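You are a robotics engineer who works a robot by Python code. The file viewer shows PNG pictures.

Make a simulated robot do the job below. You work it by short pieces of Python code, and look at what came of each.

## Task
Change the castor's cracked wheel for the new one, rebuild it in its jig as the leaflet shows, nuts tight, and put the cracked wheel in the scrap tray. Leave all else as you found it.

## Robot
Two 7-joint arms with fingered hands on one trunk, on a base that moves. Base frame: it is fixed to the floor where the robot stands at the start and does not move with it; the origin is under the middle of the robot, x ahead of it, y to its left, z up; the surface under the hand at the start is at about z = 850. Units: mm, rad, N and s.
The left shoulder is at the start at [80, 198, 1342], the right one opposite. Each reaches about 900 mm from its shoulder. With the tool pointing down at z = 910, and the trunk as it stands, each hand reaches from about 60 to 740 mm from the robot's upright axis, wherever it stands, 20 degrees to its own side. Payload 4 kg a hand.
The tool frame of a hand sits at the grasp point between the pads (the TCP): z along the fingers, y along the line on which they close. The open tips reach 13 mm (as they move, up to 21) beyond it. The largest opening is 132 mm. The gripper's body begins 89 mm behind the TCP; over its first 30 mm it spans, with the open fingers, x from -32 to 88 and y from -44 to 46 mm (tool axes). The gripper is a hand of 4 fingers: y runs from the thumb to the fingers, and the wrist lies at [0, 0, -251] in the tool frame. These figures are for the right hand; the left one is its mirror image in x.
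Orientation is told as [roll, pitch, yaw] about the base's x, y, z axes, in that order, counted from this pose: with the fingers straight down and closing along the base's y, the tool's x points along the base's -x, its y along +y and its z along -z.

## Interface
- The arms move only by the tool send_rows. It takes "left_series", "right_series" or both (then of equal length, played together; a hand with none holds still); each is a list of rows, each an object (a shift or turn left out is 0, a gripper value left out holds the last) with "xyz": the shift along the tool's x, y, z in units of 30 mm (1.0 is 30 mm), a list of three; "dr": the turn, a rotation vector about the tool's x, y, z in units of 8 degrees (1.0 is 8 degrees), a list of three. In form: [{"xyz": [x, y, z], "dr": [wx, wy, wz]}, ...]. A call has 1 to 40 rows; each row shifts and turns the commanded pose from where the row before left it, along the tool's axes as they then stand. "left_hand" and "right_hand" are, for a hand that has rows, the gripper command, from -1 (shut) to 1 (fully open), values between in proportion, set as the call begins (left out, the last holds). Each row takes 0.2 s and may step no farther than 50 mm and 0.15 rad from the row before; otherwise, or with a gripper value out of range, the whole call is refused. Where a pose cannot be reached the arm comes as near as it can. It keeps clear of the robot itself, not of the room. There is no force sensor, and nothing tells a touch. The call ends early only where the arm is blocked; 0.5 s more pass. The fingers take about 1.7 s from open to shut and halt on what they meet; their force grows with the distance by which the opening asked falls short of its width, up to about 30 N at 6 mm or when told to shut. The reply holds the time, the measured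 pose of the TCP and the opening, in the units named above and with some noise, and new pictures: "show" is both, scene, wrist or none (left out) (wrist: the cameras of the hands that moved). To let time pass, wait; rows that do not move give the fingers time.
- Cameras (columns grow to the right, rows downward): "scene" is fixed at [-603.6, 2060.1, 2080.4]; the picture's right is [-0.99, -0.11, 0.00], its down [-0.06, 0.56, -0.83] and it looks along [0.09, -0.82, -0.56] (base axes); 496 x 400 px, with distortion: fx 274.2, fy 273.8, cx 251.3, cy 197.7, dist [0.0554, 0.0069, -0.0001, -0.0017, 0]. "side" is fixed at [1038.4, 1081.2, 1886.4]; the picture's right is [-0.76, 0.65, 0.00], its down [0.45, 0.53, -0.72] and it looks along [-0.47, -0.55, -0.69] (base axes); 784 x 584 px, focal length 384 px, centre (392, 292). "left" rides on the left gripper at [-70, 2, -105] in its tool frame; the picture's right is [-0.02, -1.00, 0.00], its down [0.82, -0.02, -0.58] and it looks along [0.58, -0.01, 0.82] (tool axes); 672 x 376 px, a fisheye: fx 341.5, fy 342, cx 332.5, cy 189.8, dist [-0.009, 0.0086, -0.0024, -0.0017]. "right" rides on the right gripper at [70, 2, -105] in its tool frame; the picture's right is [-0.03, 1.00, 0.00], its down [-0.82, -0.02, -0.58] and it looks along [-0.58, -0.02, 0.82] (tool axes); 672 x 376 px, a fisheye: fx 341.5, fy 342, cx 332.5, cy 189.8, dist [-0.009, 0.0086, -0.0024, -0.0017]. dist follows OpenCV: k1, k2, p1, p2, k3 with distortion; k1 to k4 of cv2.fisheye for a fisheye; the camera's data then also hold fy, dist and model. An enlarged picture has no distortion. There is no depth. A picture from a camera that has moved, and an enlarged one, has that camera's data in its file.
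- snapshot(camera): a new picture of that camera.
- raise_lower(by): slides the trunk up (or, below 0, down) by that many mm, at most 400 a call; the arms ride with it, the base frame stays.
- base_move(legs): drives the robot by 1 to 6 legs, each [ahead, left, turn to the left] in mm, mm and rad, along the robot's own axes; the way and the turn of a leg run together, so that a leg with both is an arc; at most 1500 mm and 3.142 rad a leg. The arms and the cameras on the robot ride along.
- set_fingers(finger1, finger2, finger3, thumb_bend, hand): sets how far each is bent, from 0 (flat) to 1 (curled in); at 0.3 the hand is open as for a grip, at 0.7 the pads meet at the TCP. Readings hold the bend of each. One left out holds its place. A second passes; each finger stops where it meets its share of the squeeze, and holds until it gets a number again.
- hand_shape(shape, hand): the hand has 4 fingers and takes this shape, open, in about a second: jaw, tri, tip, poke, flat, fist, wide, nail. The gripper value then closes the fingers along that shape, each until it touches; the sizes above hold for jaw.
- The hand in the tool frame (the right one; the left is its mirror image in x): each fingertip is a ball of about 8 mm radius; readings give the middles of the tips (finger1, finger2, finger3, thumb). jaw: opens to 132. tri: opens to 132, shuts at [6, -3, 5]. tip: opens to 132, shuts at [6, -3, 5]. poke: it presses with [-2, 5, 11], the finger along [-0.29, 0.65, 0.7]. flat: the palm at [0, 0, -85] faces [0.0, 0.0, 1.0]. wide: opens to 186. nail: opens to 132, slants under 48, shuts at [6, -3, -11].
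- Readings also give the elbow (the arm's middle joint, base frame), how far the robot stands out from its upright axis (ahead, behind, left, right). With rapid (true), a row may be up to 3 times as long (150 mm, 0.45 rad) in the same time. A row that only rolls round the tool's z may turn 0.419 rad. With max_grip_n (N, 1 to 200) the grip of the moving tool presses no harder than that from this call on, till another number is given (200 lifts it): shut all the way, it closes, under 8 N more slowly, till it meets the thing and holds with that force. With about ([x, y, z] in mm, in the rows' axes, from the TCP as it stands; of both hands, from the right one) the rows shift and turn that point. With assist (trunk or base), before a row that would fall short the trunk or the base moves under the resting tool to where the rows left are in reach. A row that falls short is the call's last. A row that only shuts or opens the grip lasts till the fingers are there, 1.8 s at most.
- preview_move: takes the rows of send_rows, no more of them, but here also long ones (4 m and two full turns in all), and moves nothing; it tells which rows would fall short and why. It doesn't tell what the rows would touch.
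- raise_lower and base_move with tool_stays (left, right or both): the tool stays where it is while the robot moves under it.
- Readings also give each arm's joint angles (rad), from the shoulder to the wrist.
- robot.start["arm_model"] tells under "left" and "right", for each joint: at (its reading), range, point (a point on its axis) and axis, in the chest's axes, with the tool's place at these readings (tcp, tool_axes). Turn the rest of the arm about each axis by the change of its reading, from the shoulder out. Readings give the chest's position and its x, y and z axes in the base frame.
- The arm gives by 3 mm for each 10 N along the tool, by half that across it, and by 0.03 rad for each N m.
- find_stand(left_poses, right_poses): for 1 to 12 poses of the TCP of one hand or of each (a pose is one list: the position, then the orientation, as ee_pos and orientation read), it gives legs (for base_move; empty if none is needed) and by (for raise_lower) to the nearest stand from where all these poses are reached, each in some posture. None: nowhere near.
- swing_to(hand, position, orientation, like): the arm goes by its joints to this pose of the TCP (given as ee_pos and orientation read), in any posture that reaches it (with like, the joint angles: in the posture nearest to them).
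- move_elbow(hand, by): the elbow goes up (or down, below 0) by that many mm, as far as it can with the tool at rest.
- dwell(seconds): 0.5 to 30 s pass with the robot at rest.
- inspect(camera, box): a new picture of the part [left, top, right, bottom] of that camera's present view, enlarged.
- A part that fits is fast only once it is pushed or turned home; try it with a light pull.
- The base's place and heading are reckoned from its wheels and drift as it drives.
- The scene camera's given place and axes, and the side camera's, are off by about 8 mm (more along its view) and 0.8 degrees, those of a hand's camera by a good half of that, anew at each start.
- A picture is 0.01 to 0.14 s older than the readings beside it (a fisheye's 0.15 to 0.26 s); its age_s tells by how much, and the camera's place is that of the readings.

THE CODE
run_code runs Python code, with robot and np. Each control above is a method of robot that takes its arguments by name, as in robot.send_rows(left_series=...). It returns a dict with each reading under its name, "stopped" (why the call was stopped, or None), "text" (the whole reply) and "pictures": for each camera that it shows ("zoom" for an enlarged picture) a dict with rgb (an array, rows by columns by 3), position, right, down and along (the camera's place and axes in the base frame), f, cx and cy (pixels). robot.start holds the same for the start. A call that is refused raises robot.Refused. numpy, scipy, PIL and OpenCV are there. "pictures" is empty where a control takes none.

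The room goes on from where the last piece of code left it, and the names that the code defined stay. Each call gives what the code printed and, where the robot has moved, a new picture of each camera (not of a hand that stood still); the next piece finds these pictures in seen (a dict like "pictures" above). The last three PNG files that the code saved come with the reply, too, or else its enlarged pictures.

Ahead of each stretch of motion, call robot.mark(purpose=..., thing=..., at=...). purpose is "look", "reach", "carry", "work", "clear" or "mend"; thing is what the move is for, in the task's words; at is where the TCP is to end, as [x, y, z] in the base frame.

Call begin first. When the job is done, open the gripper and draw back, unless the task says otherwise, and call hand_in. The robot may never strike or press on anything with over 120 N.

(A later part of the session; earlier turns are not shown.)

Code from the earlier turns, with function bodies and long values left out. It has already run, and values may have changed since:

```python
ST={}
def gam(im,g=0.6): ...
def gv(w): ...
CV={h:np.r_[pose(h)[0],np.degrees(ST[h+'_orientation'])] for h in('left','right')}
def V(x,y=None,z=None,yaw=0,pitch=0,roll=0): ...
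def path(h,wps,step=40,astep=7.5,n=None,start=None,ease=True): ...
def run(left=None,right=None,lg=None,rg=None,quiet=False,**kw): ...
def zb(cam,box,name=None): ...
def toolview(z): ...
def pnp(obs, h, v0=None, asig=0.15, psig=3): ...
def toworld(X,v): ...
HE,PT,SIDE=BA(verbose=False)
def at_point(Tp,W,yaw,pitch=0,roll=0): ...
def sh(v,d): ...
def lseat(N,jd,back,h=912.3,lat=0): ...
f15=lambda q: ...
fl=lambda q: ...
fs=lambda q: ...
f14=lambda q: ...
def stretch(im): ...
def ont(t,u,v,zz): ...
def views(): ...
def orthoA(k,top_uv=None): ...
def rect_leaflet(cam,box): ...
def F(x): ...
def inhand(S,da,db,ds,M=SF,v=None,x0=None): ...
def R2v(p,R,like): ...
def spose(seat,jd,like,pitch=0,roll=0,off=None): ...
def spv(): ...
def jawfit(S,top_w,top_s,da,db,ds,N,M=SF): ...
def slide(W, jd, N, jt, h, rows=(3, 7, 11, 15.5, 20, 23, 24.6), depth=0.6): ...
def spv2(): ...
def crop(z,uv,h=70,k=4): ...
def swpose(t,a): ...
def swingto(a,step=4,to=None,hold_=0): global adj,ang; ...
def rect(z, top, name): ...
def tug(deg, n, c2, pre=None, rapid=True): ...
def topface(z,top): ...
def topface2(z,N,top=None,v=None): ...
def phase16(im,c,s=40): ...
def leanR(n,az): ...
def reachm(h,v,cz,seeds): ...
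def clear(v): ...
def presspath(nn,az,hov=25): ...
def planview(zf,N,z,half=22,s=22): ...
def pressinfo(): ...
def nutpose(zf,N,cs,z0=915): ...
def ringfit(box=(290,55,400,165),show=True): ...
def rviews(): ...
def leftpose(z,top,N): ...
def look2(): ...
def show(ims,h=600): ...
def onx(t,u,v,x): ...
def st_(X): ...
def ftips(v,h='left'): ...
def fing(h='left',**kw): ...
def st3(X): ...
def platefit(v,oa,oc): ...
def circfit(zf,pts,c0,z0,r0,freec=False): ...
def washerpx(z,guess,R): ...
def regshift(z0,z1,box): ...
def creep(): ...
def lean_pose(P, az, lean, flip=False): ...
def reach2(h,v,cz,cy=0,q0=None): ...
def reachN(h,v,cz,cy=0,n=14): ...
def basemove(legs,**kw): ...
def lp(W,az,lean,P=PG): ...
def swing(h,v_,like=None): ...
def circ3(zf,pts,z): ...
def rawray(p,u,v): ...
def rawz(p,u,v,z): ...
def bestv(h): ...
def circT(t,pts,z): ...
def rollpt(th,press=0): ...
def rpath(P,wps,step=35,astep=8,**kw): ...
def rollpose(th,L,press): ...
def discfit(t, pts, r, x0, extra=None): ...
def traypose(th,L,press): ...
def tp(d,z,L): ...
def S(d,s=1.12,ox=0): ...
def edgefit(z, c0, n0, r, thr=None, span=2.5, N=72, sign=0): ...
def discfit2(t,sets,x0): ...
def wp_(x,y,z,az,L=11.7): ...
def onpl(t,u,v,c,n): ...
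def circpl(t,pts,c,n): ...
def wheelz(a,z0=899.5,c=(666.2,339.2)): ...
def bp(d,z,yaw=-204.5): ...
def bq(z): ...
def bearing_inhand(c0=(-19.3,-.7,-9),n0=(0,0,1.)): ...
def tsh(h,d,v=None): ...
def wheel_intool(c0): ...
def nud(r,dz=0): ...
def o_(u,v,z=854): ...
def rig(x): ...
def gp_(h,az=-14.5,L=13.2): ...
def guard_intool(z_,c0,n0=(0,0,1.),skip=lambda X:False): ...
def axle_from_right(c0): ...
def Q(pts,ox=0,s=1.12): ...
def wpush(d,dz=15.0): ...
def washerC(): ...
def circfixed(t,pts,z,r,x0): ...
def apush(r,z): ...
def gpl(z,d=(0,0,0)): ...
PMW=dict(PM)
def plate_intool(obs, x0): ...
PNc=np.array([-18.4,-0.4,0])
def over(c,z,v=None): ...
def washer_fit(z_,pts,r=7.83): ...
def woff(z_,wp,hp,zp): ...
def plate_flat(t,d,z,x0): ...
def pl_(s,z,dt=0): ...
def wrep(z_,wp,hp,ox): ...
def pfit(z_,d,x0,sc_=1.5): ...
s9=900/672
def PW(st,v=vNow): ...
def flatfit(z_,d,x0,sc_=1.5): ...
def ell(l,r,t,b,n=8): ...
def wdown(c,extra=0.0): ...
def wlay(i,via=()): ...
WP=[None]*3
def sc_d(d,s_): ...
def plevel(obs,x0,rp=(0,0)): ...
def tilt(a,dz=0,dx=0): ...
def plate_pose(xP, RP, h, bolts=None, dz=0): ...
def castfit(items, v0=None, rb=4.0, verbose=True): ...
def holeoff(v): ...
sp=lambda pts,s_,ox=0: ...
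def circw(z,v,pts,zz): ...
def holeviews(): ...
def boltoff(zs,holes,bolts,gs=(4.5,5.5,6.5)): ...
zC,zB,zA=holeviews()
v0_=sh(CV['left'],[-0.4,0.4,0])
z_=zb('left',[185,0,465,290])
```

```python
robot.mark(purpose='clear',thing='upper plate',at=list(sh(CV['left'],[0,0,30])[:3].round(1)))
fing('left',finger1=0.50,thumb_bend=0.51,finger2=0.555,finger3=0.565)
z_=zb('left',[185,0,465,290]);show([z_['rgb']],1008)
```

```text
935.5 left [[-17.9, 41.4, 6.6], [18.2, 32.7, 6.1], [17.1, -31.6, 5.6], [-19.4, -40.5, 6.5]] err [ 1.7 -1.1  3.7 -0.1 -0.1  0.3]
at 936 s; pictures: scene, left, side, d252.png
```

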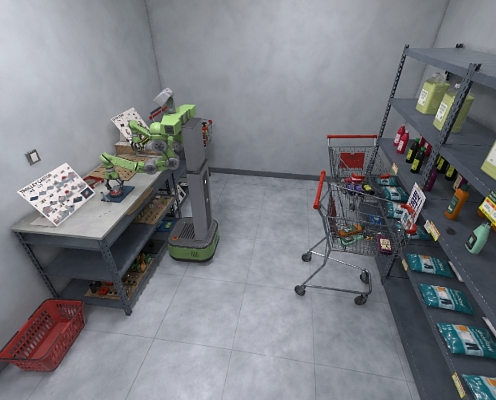

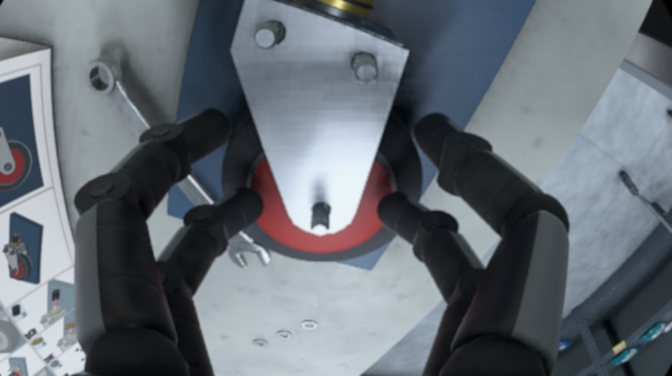

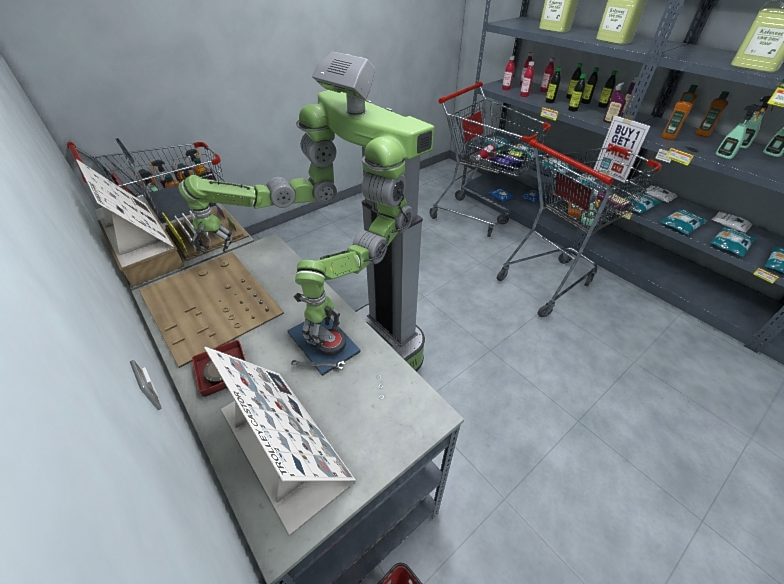

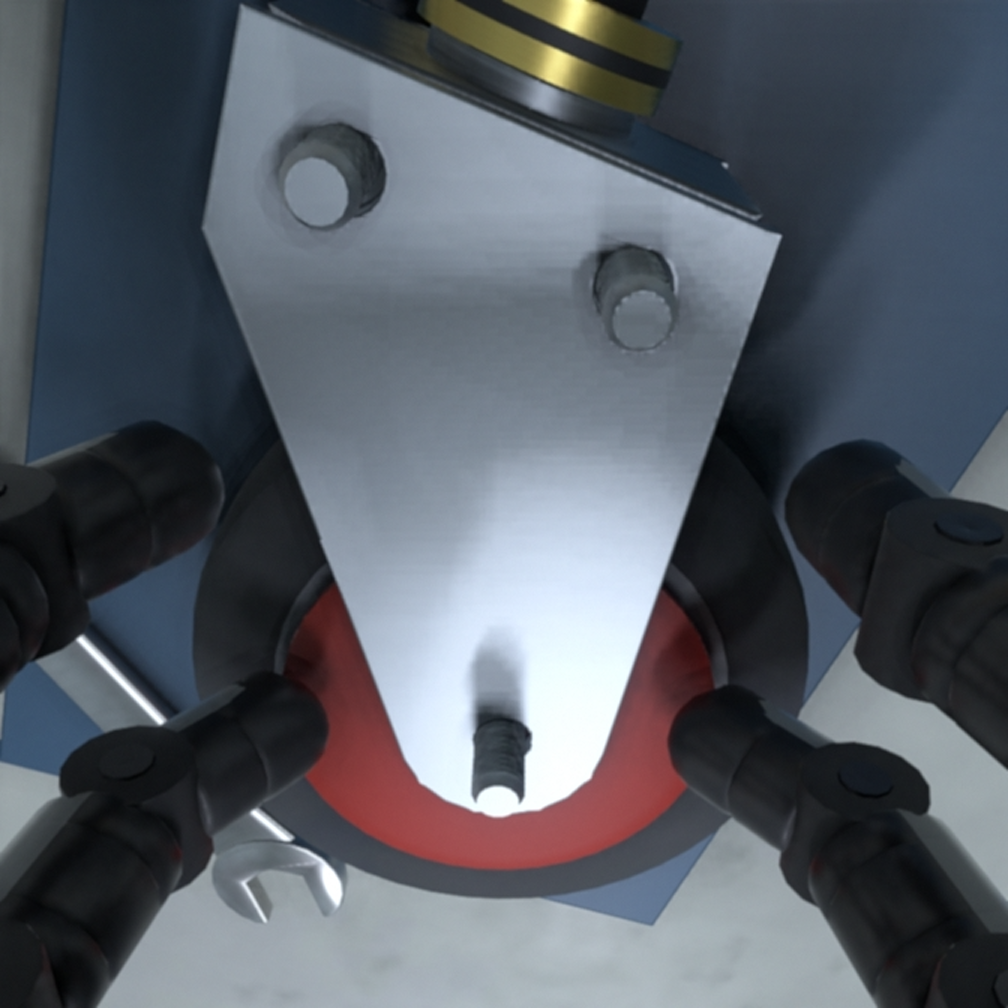

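```python
q=lambda u,v:(u/1.5,v/1.5)
vv=pnp([(z_,{'B':q(641,321),'C':q(314,192),'A':q(498,801),'j2':q(653,926)})],'left')
xP,RP=pfit(z_,{'hA':(502,739),'hB':(636,286),'hC':(342,171),'p1':(782,234),'p2':(240,4),'p3':(202,228)},[28,0,14,0,0,180])
for k_ in ('hA','hB','hC','p1','p2','p3'): print(k_,toworld(xP[:3]+RP@PMW[k_],vv).round(1))
print(WP)
```

```text
pnp [673.56 315.07 919.47  -0.49   1.65 -72.88] d [ 1.26  1.25  3.2  -0.14 -0.03  0.25] res 0.075
plate in tool [ 26.01   0.16  14.83   1.37   2.33 179.41] res 0.22
hA [665.8 340.3 905.4]
hB [672. 271. 906.]
hC [706.1 269.5 906.6]
p1 [658.8 260.6 905.8]
p2 [718.4 258.2 906.9]
p3 [719.2 280.3 906.8]
[(array([ 634.843,  520.119,  844.2  ,    0.   ,    0.   , -215.   ]), array([-18.17,  -0.51,  -4.  ])), (array([ 654.843,  549.119,  844.2  ,    0.   ,    0.   , -215.   ]), array([-18.9  ,  -0.17 ,  -4.375])), (array([ 674.843,  577.819,  844.2  ,    0.   ,    0.   , -215.   ]), array([-19.14,  -1.2 ,  -4.  ]))]
at 936 s; pictures: none, as the robot has not moved
```

```python
WW=[toworld(np.r_[c[:2],0],v)[:2] for v,c in WP];print(WW)
YW=-73
def wgo(i,z=849.5):
    v=at_point(PNc,[WW[i][0],WW[i][1],z],YW)
    robot.mark(purpose='reach',thing='washer',at=list(v[:3].round(1)))
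    return v
v2=wgo(2);v0_=CV['left'].copy()
run(left=[sh(v0_,[0,0,8]),sh(v0_,[0,2,22])],quiet=True)
run(left=path('left',[V(668,380,945,YW,0.5),sh(v2,[0,-60,50]),sh(v2,[0,-6,9]),v2],step=42)+[v2,v2],lg=gv(16))
print(ST['left_fingertips'])
z_=zb('left',[275,95,375,195]);show([z_['rgb']],672)
```

```text
[array([620.251, 530.958]), array([639.459, 560.098]), array([659.853, 589.78 ])]
939.2 l cmd [654.9 607.5 849.5   0.    0.  -73. ] err [-0.86  0.41  2.3   0.   -0.17  0.18] camerr [-0.54  2.13  1.43 -0.07 -0.23  0.26] w 15.3 q [0.876, 0.41, 0.785, 0.55, 0.761, -2.171, 0.187] chestz 1268.5
[[-18.3, 15.8, -11.2], [17.8, 15.7, -10.5], [18.2, -16.2, -11.1], [-19.0, -16.0, -11.3]]
at 939 s; pictures: scene, left, side, d253.png
```

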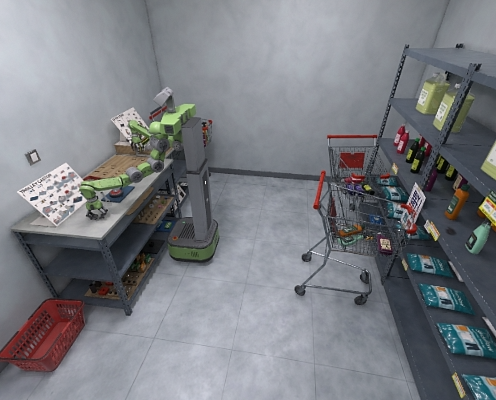

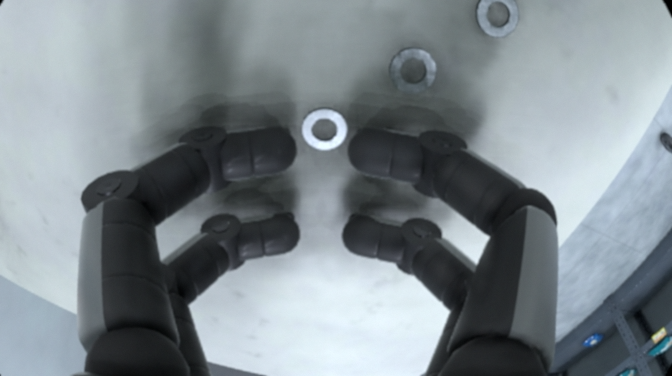

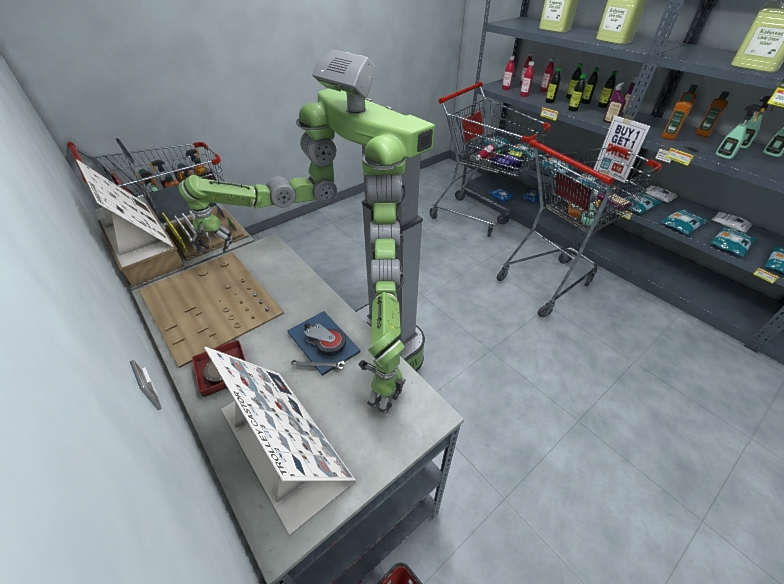

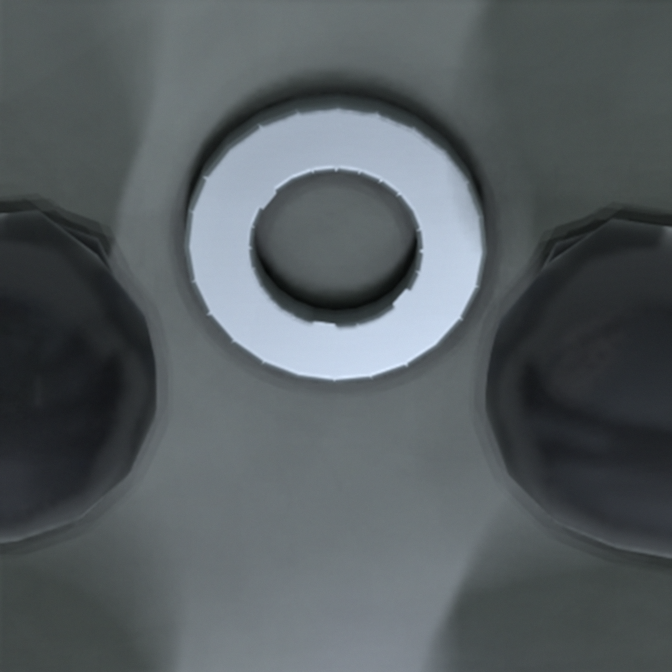

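```python
cW=washer_fit(z_,ell(188,485,107,380));print(cW)
vW=wdown(cW,0.0)
z_=zb('left',[275,95,375,195]);show([z_['rgb']],672)
```

```text
[-21.05  -0.88  -0.25]
940.1 l cmd [655.2 604.8 844.2   0.    0.  -73. ] err [-1.07 -1.02  3.15  0.   -0.17  0.18] camerr [-0.77  0.07  1.46 -0.17 -0.24  0.13] w 15.3 q [0.871, 0.398, 0.785, 0.557, 0.756, -2.162, 0.187] chestz 1268.5
at 940 s; pictures: scene, left, side, d254.png
```

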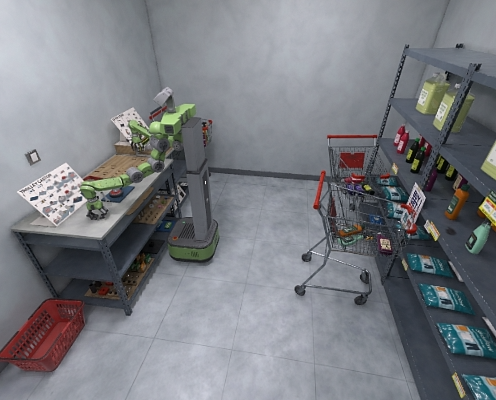

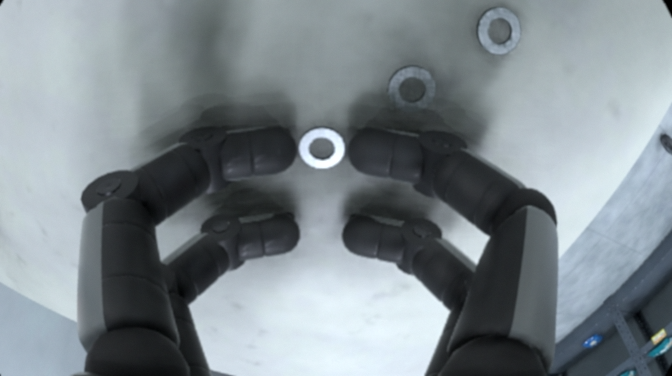

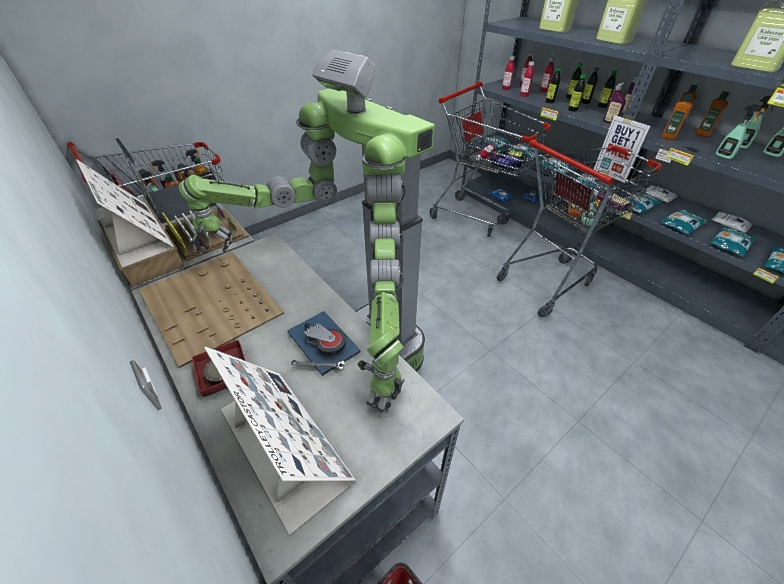

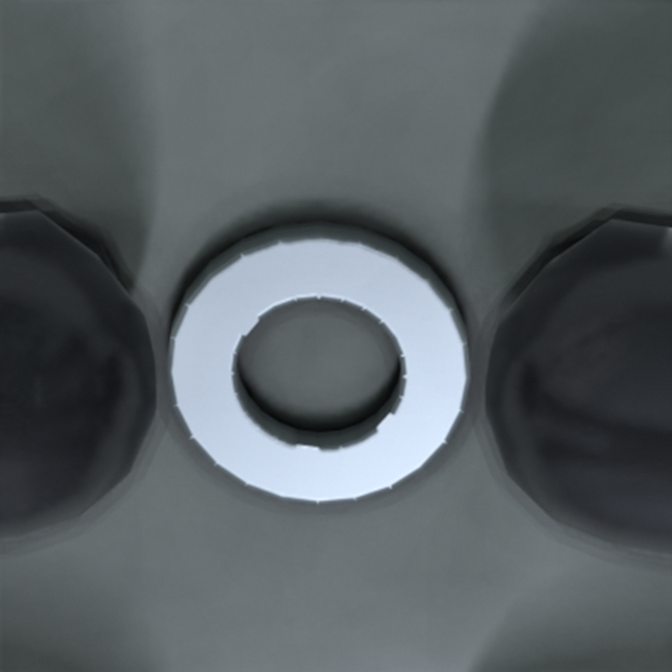

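```python
def wfine(c,g=0.75):
    v=over(PNc+g*(np.r_[c[:2],0]-PNc),CV['left'][2]-max(0,c[2]+5.5));run(left=[v,v],quiet=True)
    run(left=[v]*3,lg=-1,max_grip_n=5,quiet=True);print(ST['left_fingertips'])
    robot.mark(purpose='carry',thing='washer onto its bolt',at=[680,300,925])
    run(left=[sh(v,[0,0,3]),sh(v,[0,-1,9]),sh(v,[0,-6,18])])
    z=zb('left',[275,95,375,195]);show([z['rgb']],672);return v,z
cW=washer_fit(z_,ell(169,470,236,503));print(cW)
vW,z_=wfine(cW)
```

```text
[-16.39  -0.18  -5.5 ]
[[-18.1, 13.4, -9.6], [18.3, 6.8, -11.6], [18.3, -6.6, -10.6], [-18.2, -12.4, -9.8]]
942.8 l cmd [654.9 600.3 862.2   0.    0.  -73. ] err [ 1.61 -0.11  3.75  0.   -0.17  0.18] camerr [ 0.31 -2.22  2.9  -0.07 -0.2   0.19] w 3.2 q [0.864, 0.372, 0.86, 0.55, 0.796, -2.229, 0.236] chestz 1268.5
at 943 s; pictures: scene, left, side, d255.png
```

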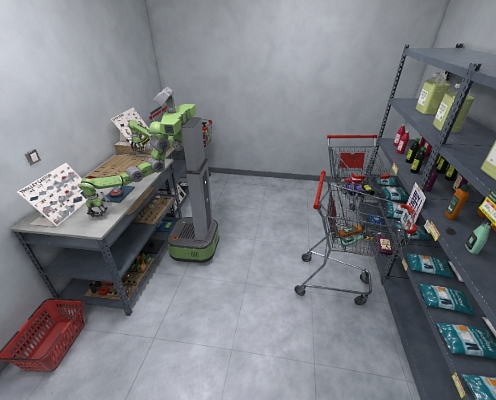

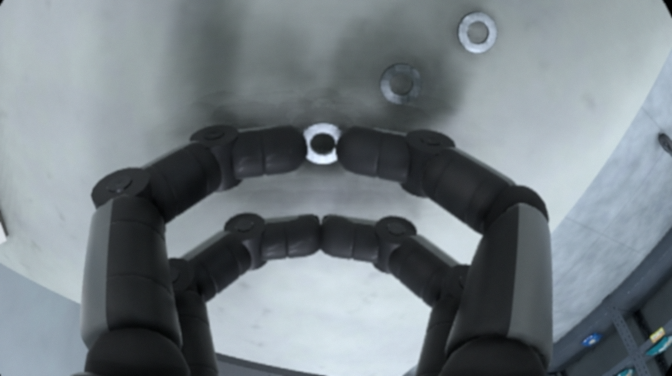

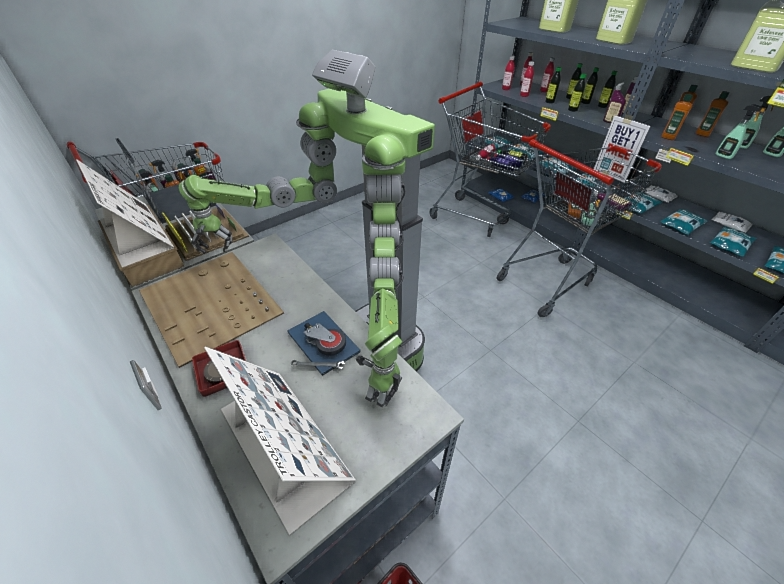

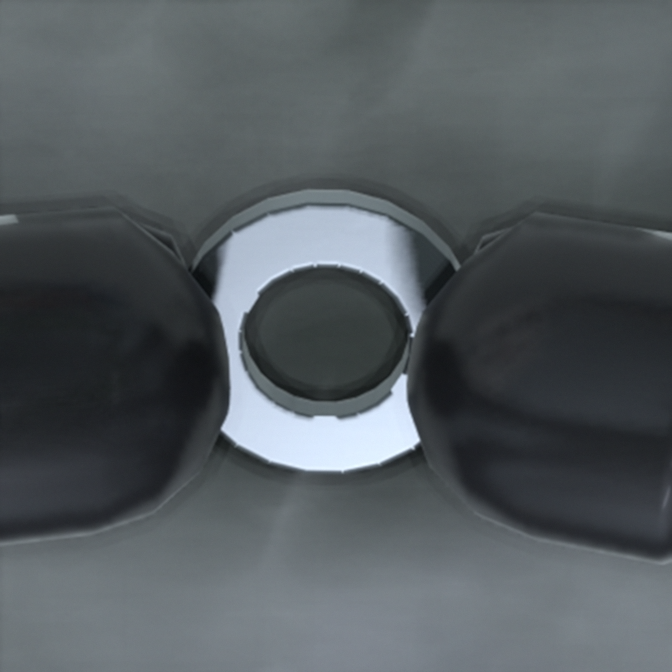

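```python
def wheld(z,inner,zz=-5.2):
    c_,r_=circT(toolview(z),ell(*inner),zz);print('held',c_,r_);return np.r_[c_,zz]
DW=np.array([1.3,0.5,3.0])
def wcarry(k_,c,h=5):
    v=at_point(c+[0,0,1.6],PT[k_]+[0,0,h]-DW,YW)
    robot.mark(purpose='carry',thing='washer onto bolt '+k_,at=list(v[:3].round(1)))
    run(left=path('left',[V(655,490,915,YW),sh(v,[-8,70,18]),sh(v,[0,8,7]),v],step=42)+[v,v])
    z=zb('left',[275,75,375,175]);s_=zb('left',[185,0,465,290]);show([z['rgb'],s_['rgb']],900);return z,s_
cH=wheld(z_,(240,413,264,417))
z_,s_=wcarry('C',cH)
```

```text
held [-18.13  -0.52] 4.45
945.9 l cmd [700.6 286.1 918.8   0.    0.  -73. ] err [-0.42 -1.52  4.12 -0.23 -0.06  0.01] camerr [-0.16 -0.56  2.19 -0.12 -0.11  0.1 ] w 3.2 q [0.239, -0.384, 1.66, 0.649, 0.977, -2.489, 1.04] chestz 1273.1
at 946 s; pictures: scene, left, side, d256.png
```

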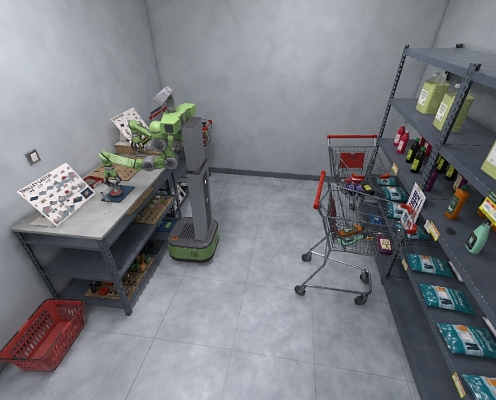

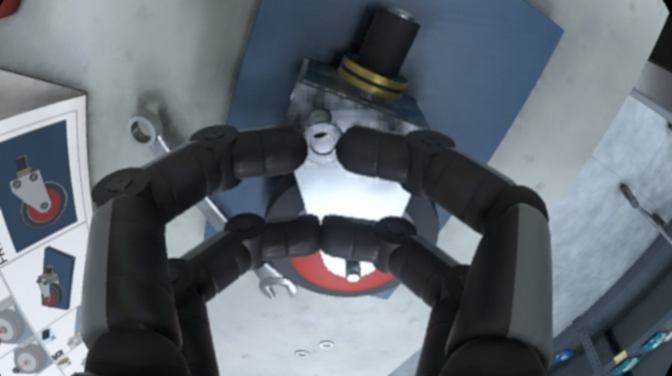

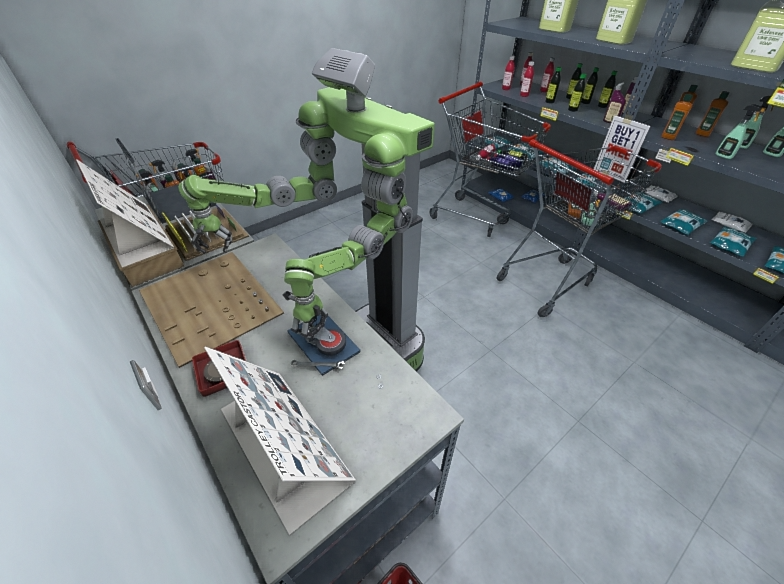

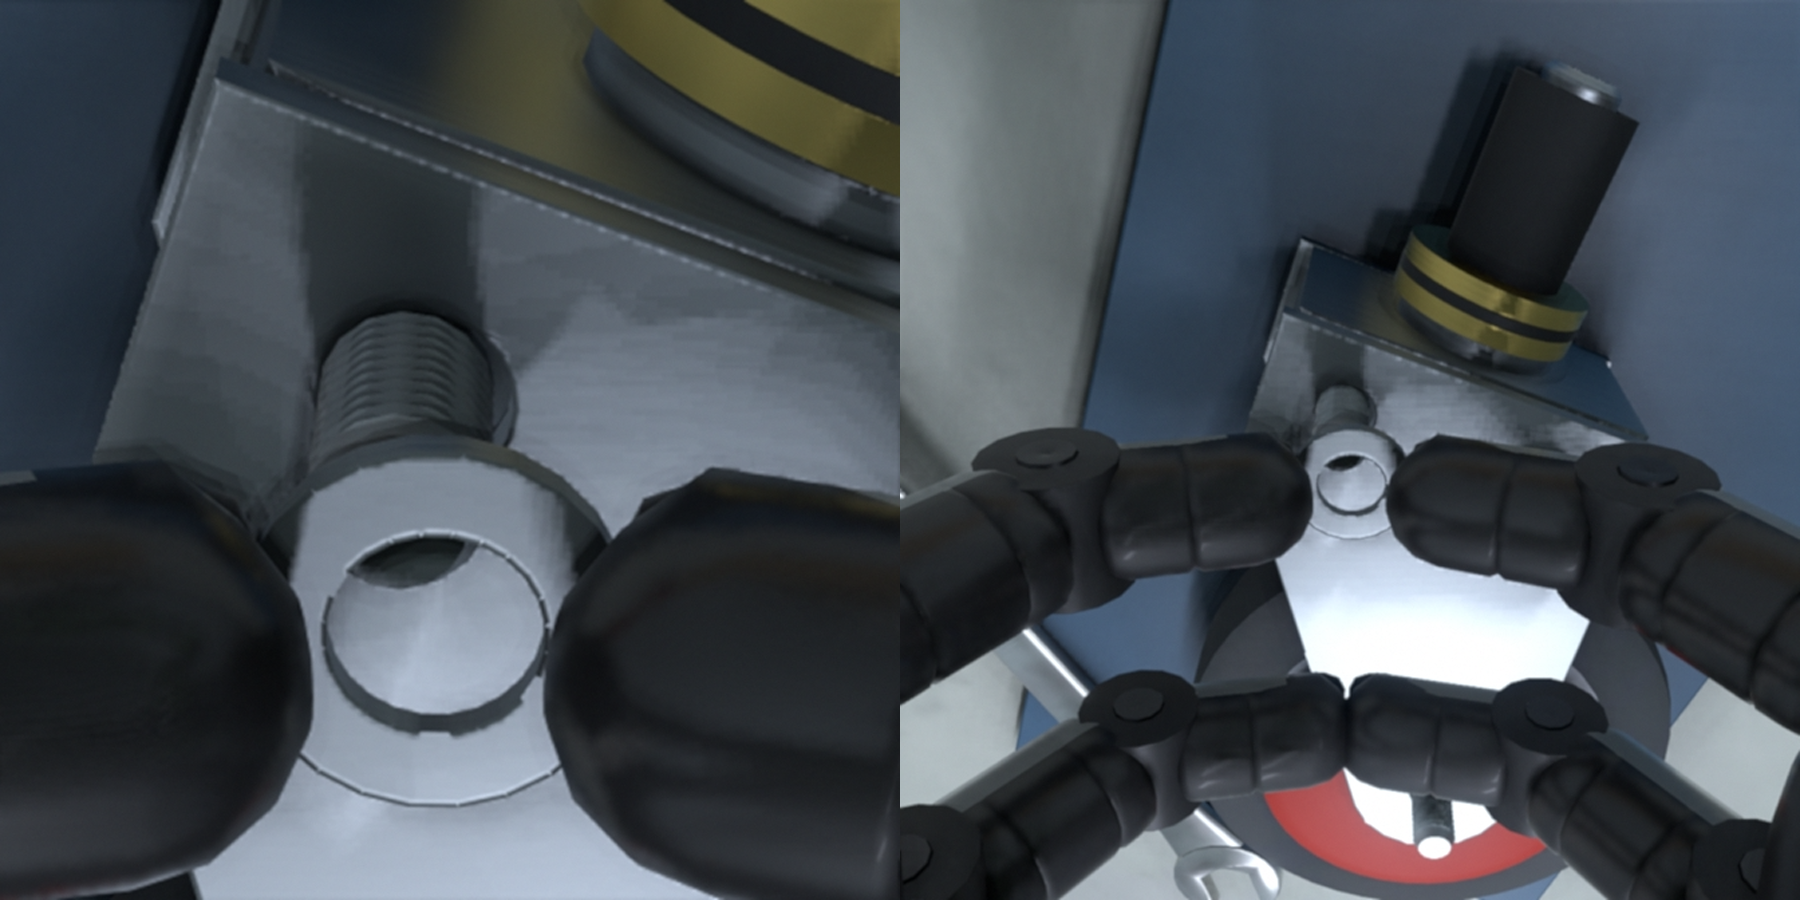

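```python
zj1=zb('left',[544,10,584,50]);show([zj1['rgb']],672)
def woffs(v,k_,c): 
    d=toworld(c+[0,0,1.6],v)-PT[k_];print('washer bottom - bolt top',d.round(2));return d
vv=castfit([(z_,'rim','C',sp([(350,572),(385,587),(420,585),(450,571),(472,548)],s9)),(s_,'pt','A',(534/s9,847/s9))],rb=3.9);woffs(vv,'C',cH)
```

```text
pose [699.24 288.29 921.91  -0.17  -0.09 -72.83] d [-1.38  2.17  3.13 -0.17 -0.09  0.17] r 3.85 res [-1.1  0.7  0.6 -0.  -0.7  0.2 -0.  -0.1]
washer bottom - bolt top [-2.62  1.69  5.16]
at 946 s; pictures: d257.png
```

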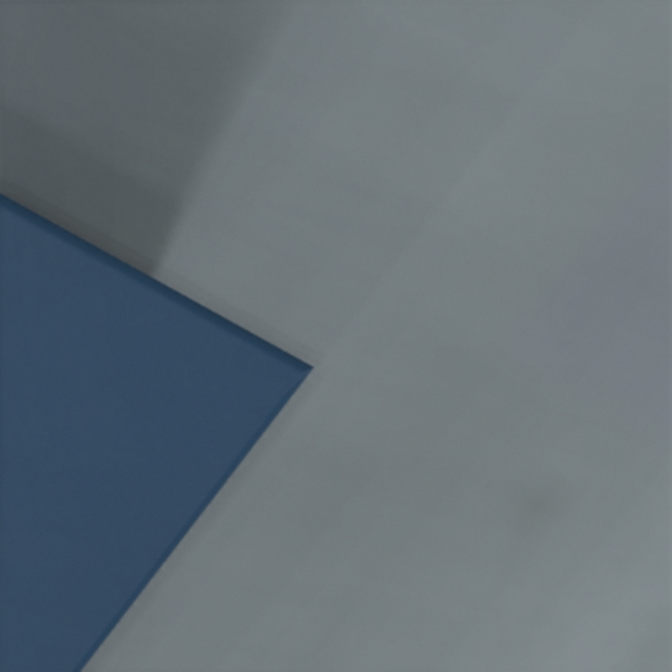

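```python
vv=castfit([(z_,'rim','C',sp([(350,572),(385,587),(420,585),(450,571),(472,548)],s9)),(s_,'pt','A',(534/s9,847/s9)),(zj1,'pt','j1',(314,367))],rb=3.9);d_=woffs(vv,'C',cH)
def wstep(d,h,g=0.85):
    v0=CV['left'].copy();v=sh(v0,[-g*d[0],-g*d[1],h-d[2]]);m=(v0+v)/2;m[:2]=v[:2]
    run(left=[m,v,v,v]);z=zb('left',[295,112,355,172]);show([gam(z['rgb'],0.8)],900);return z
z_=wstep(d_,1.2)
```

```text
pose [699.35 287.46 923.4   -0.18  -0.19 -72.48] d [-1.27  1.34  4.63 -0.18 -0.19  0.52] r 3.81 res [-0.9  0.6  0.4 -0.2 -0.7  0.9  1.1  0.8  0.9  0.  -0.7]
washer bottom - bolt top [-2.4   0.9   6.69]
946.8 l cmd [702.7 285.4 913.3   0.    0.  -73. ] err [-0.96 -1.16  3.81  0.11 -0.06  0.18] camerr [ 1.06 -0.31  1.58  0.   -0.19  0.18] w 3.1 q [0.234, -0.372, 1.635, 0.651, 0.962, -2.468, 1.03] chestz 1273.1
at 947 s; pictures: scene, left, side, d258.png
```

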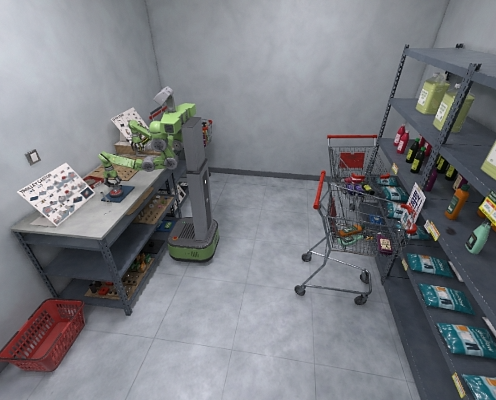

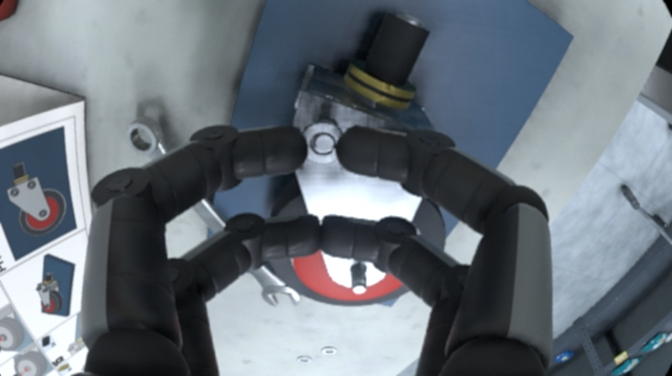

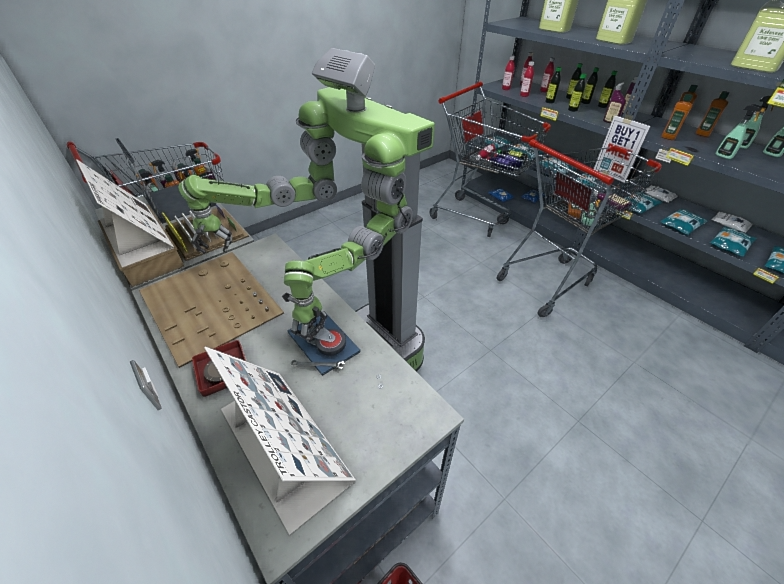

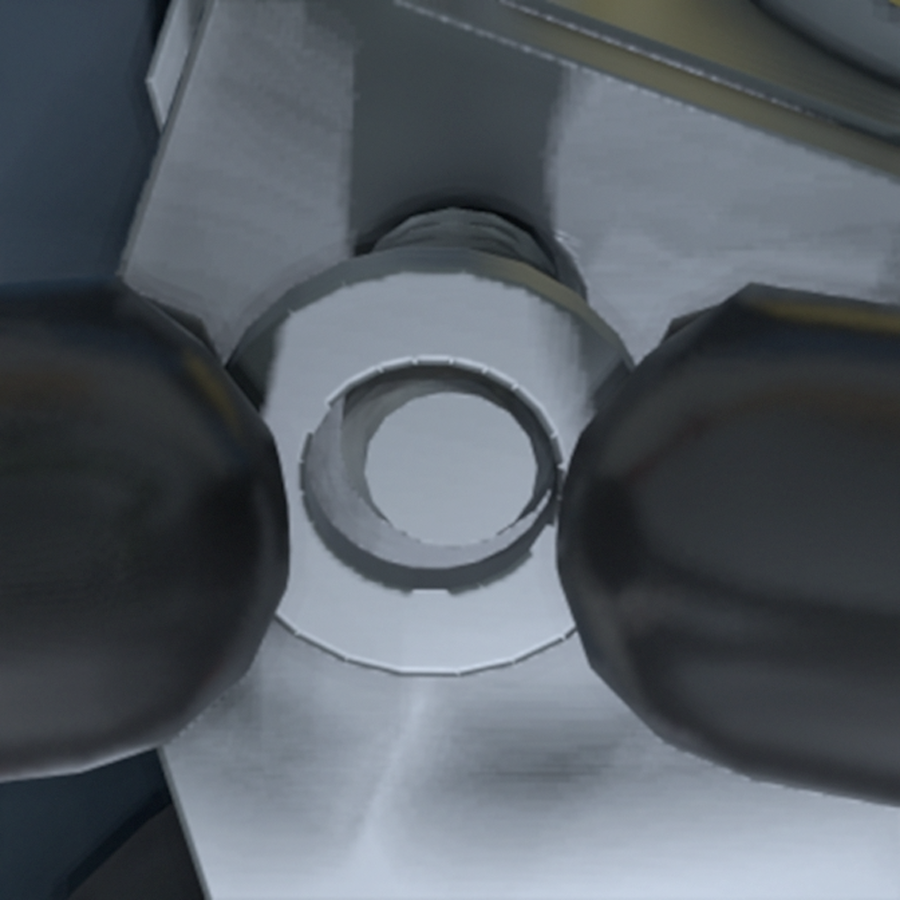

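```python
v1=tsh('left',[0.2,-0.4,3.3])
run(left=[tsh('left',[0.1,-0.4,1.5]),v1,v1,v1])
z1=zb('left',[295,112,355,172]);show([gam(z1['rgb'],0.8)],700)
```

```text
947.7 l cmd [702.2 285.4 910.    0.    0.  -73. ] err [0.48 0.27 2.61 0.11 0.   0.18] camerr [ 0.81  0.44  1.72 -0.1  -0.16  0.1 ] w 3.1 q [0.236, -0.367, 1.607, 0.682, 0.974, -2.485, 1.042] chestz 1270.4
at 948 s; pictures: scene, left, side, d259.png
```

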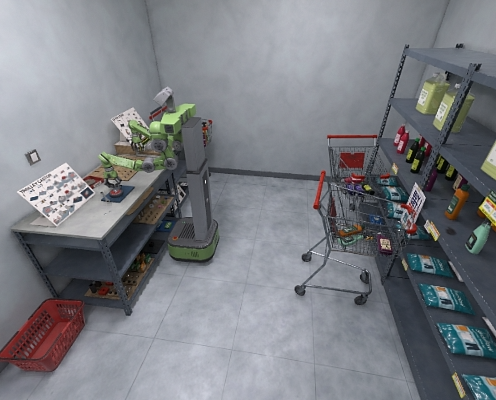

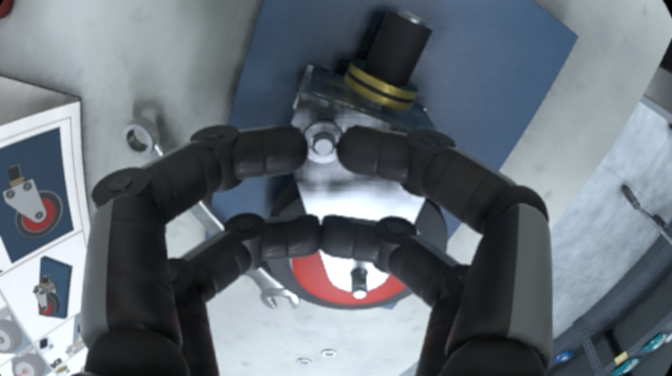

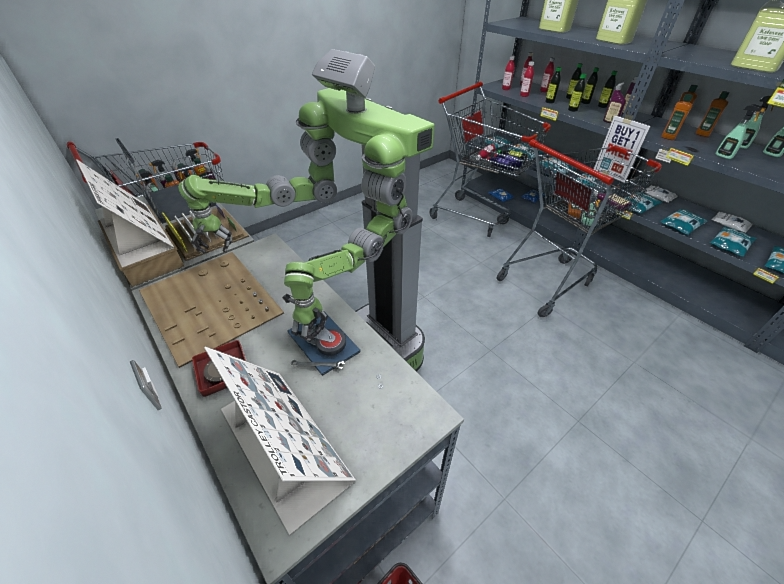

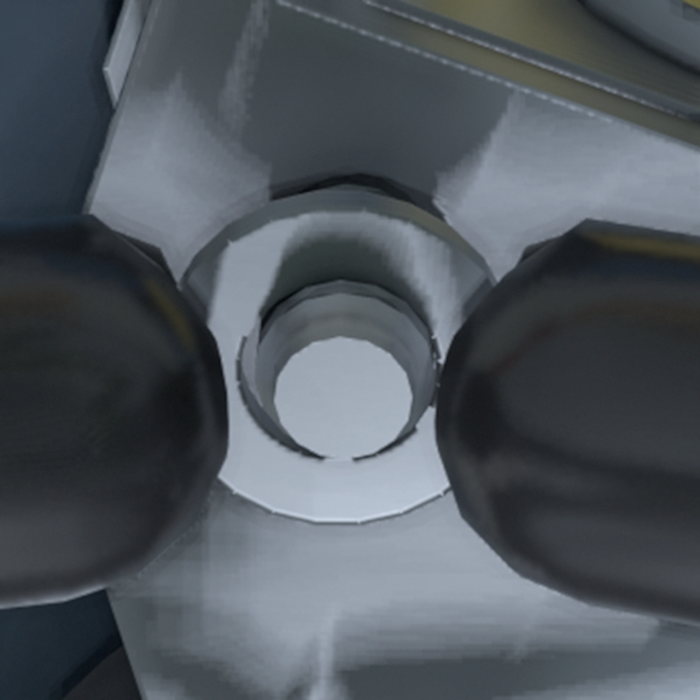

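```python
OFFW=toworld(PNc,vW)[:2]-WW[2];print(OFFW,vW)
def wrelease():
    v=CV['left'].copy();robot.mark(purpose='clear',thing='washer',at=list(sh(v,[0,0,25])[:3].round(1)))
    run(left=[v,v,v],lg=gv(16),quiet=True);return zb('left',[275,75,375,175])
def wfetch(i):
    v=at_point(PNc,np.r_[WW[i]+OFFW,848.5],YW);v0=CV['left'].copy()
    robot.mark(purpose='reach',thing='washer',at=list(v[:3].round(1)))
    run(left=path('left',[sh(v0,[0,3,18]),sh(v0,[-10,70,24]),sh(v,[0,-55,42]),sh(v,[0,-6,8]),v],step=42)+[v,v])
    return zb('left',[275,95,375,195])
z1=wrelease();z_=wfetch(1);show([z1['rgb'],z_['rgb']],672)
```

```text
[ 0.033 -1.185] [654.888 606.308 844.25    0.      0.    -73.   ]
952.6 l cmd [634.5 576.6 848.5   0.    0.  -73. ] err [-0.79 -3.43  2.5   0.   -0.06  0.18] camerr [ 2.57 -4.22  1.51 -0.13 -0.24  0.14] w 16.1 q [0.86, 0.169, 1.018, 0.595, 0.798, -2.231, 0.239] chestz 1270.5
at 953 s; pictures: scene, left, side, d260.png
```

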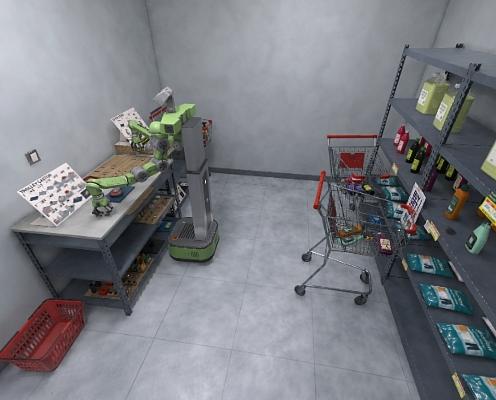

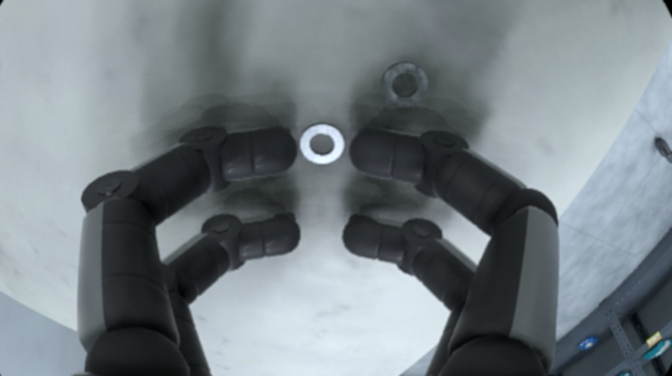

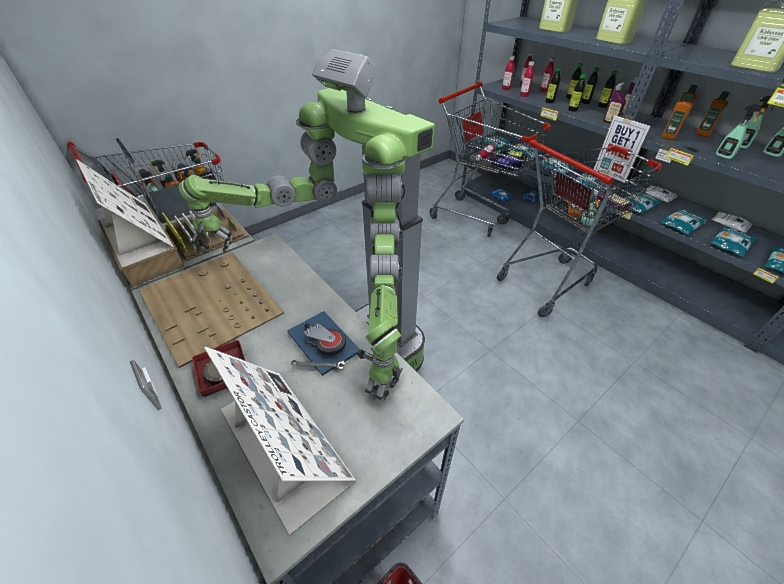

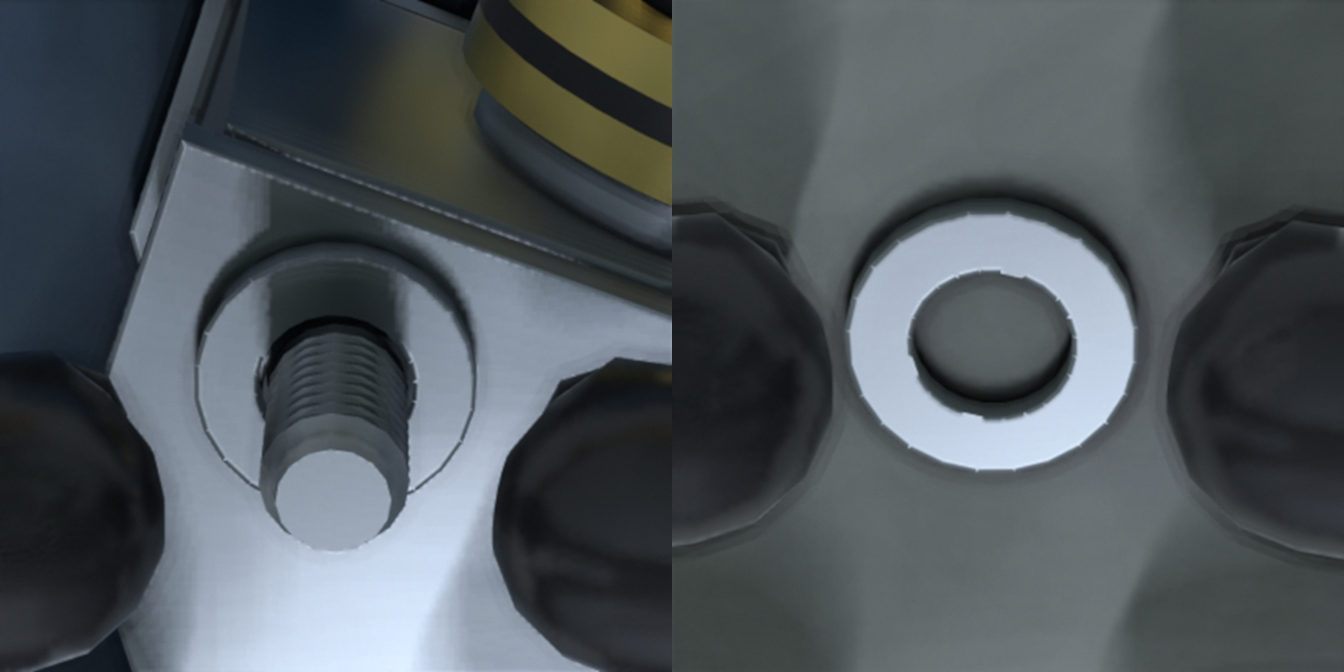

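```python
cW=washer_fit(z_,ell(175,466,209,472));print(cW)
vW=wdown(cW,0.0)
z_=zb('left',[275,95,375,195]);show([z_['rgb']],672)
```

```text
[-16.03   -0.12   -1.625]
953.5 l cmd [634.1 579.  844.6   0.    0.  -73. ] err [-1.37 -1.67  3.98  0.   -0.06  0.18] camerr [-0.08 -1.32  1.25 -0.   -0.19  0.2 ] w 16.1 q [0.866, 0.19, 0.991, 0.588, 0.787, -2.211, 0.222] chestz 1270.5
at 954 s; pictures: scene, left, side, d261.png
```

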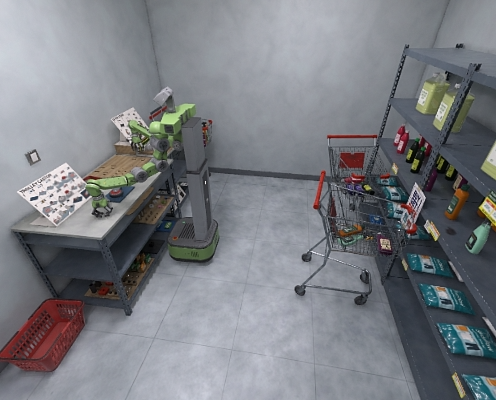

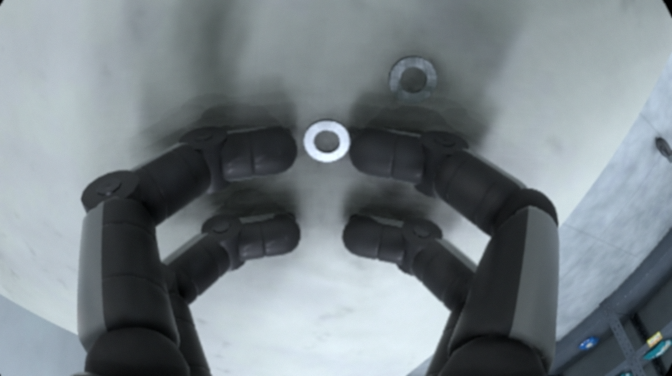

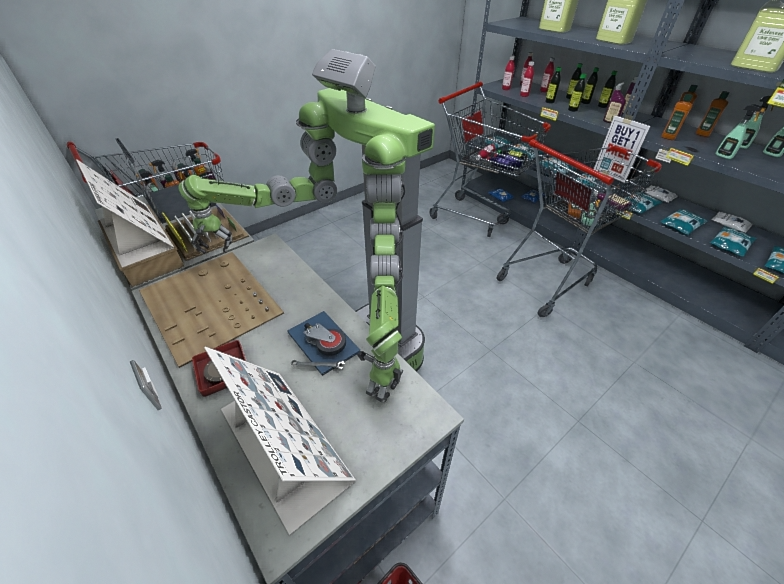

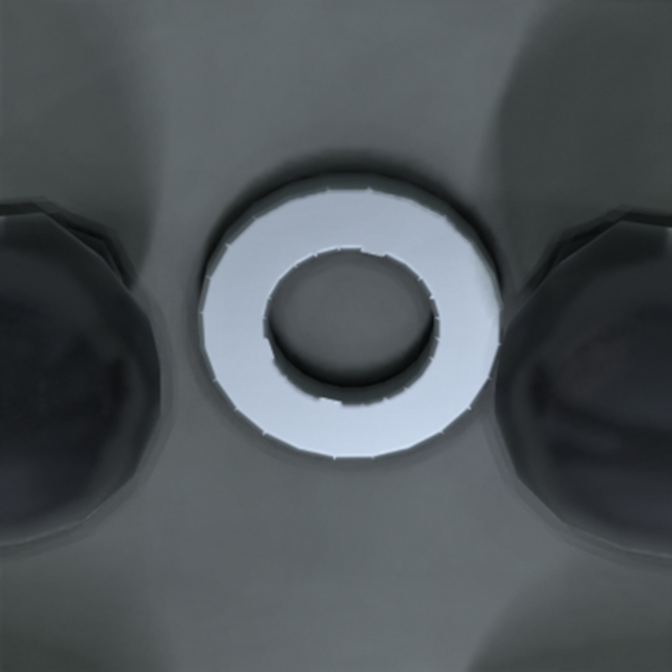

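```python
cW=washer_fit(z_,ell(199,503,186,460));print(cW)
vW,z_=wfine(cW,0.6)
```

```text
[-18.99  -1.76  -5.25]
[[-18.0, 12.7, -10.9], [18.0, 6.0, -10.5], [18.4, -5.8, -11.1], [-19.2, -11.8, -10.3]]
956.6 l cmd [633.4 572.4 862.4   0.    0.  -73. ] err [-0.09 -2.3   3.62  0.11  0.    0.18] camerr [ 1.92 -1.92  4.   -0.03 -0.11  0.19] w 1.8 q [0.859, 0.159, 1.068, 0.583, 0.826, -2.272, 0.269] chestz 1270.5
at 957 s; pictures: scene, left, side, d262.png
```

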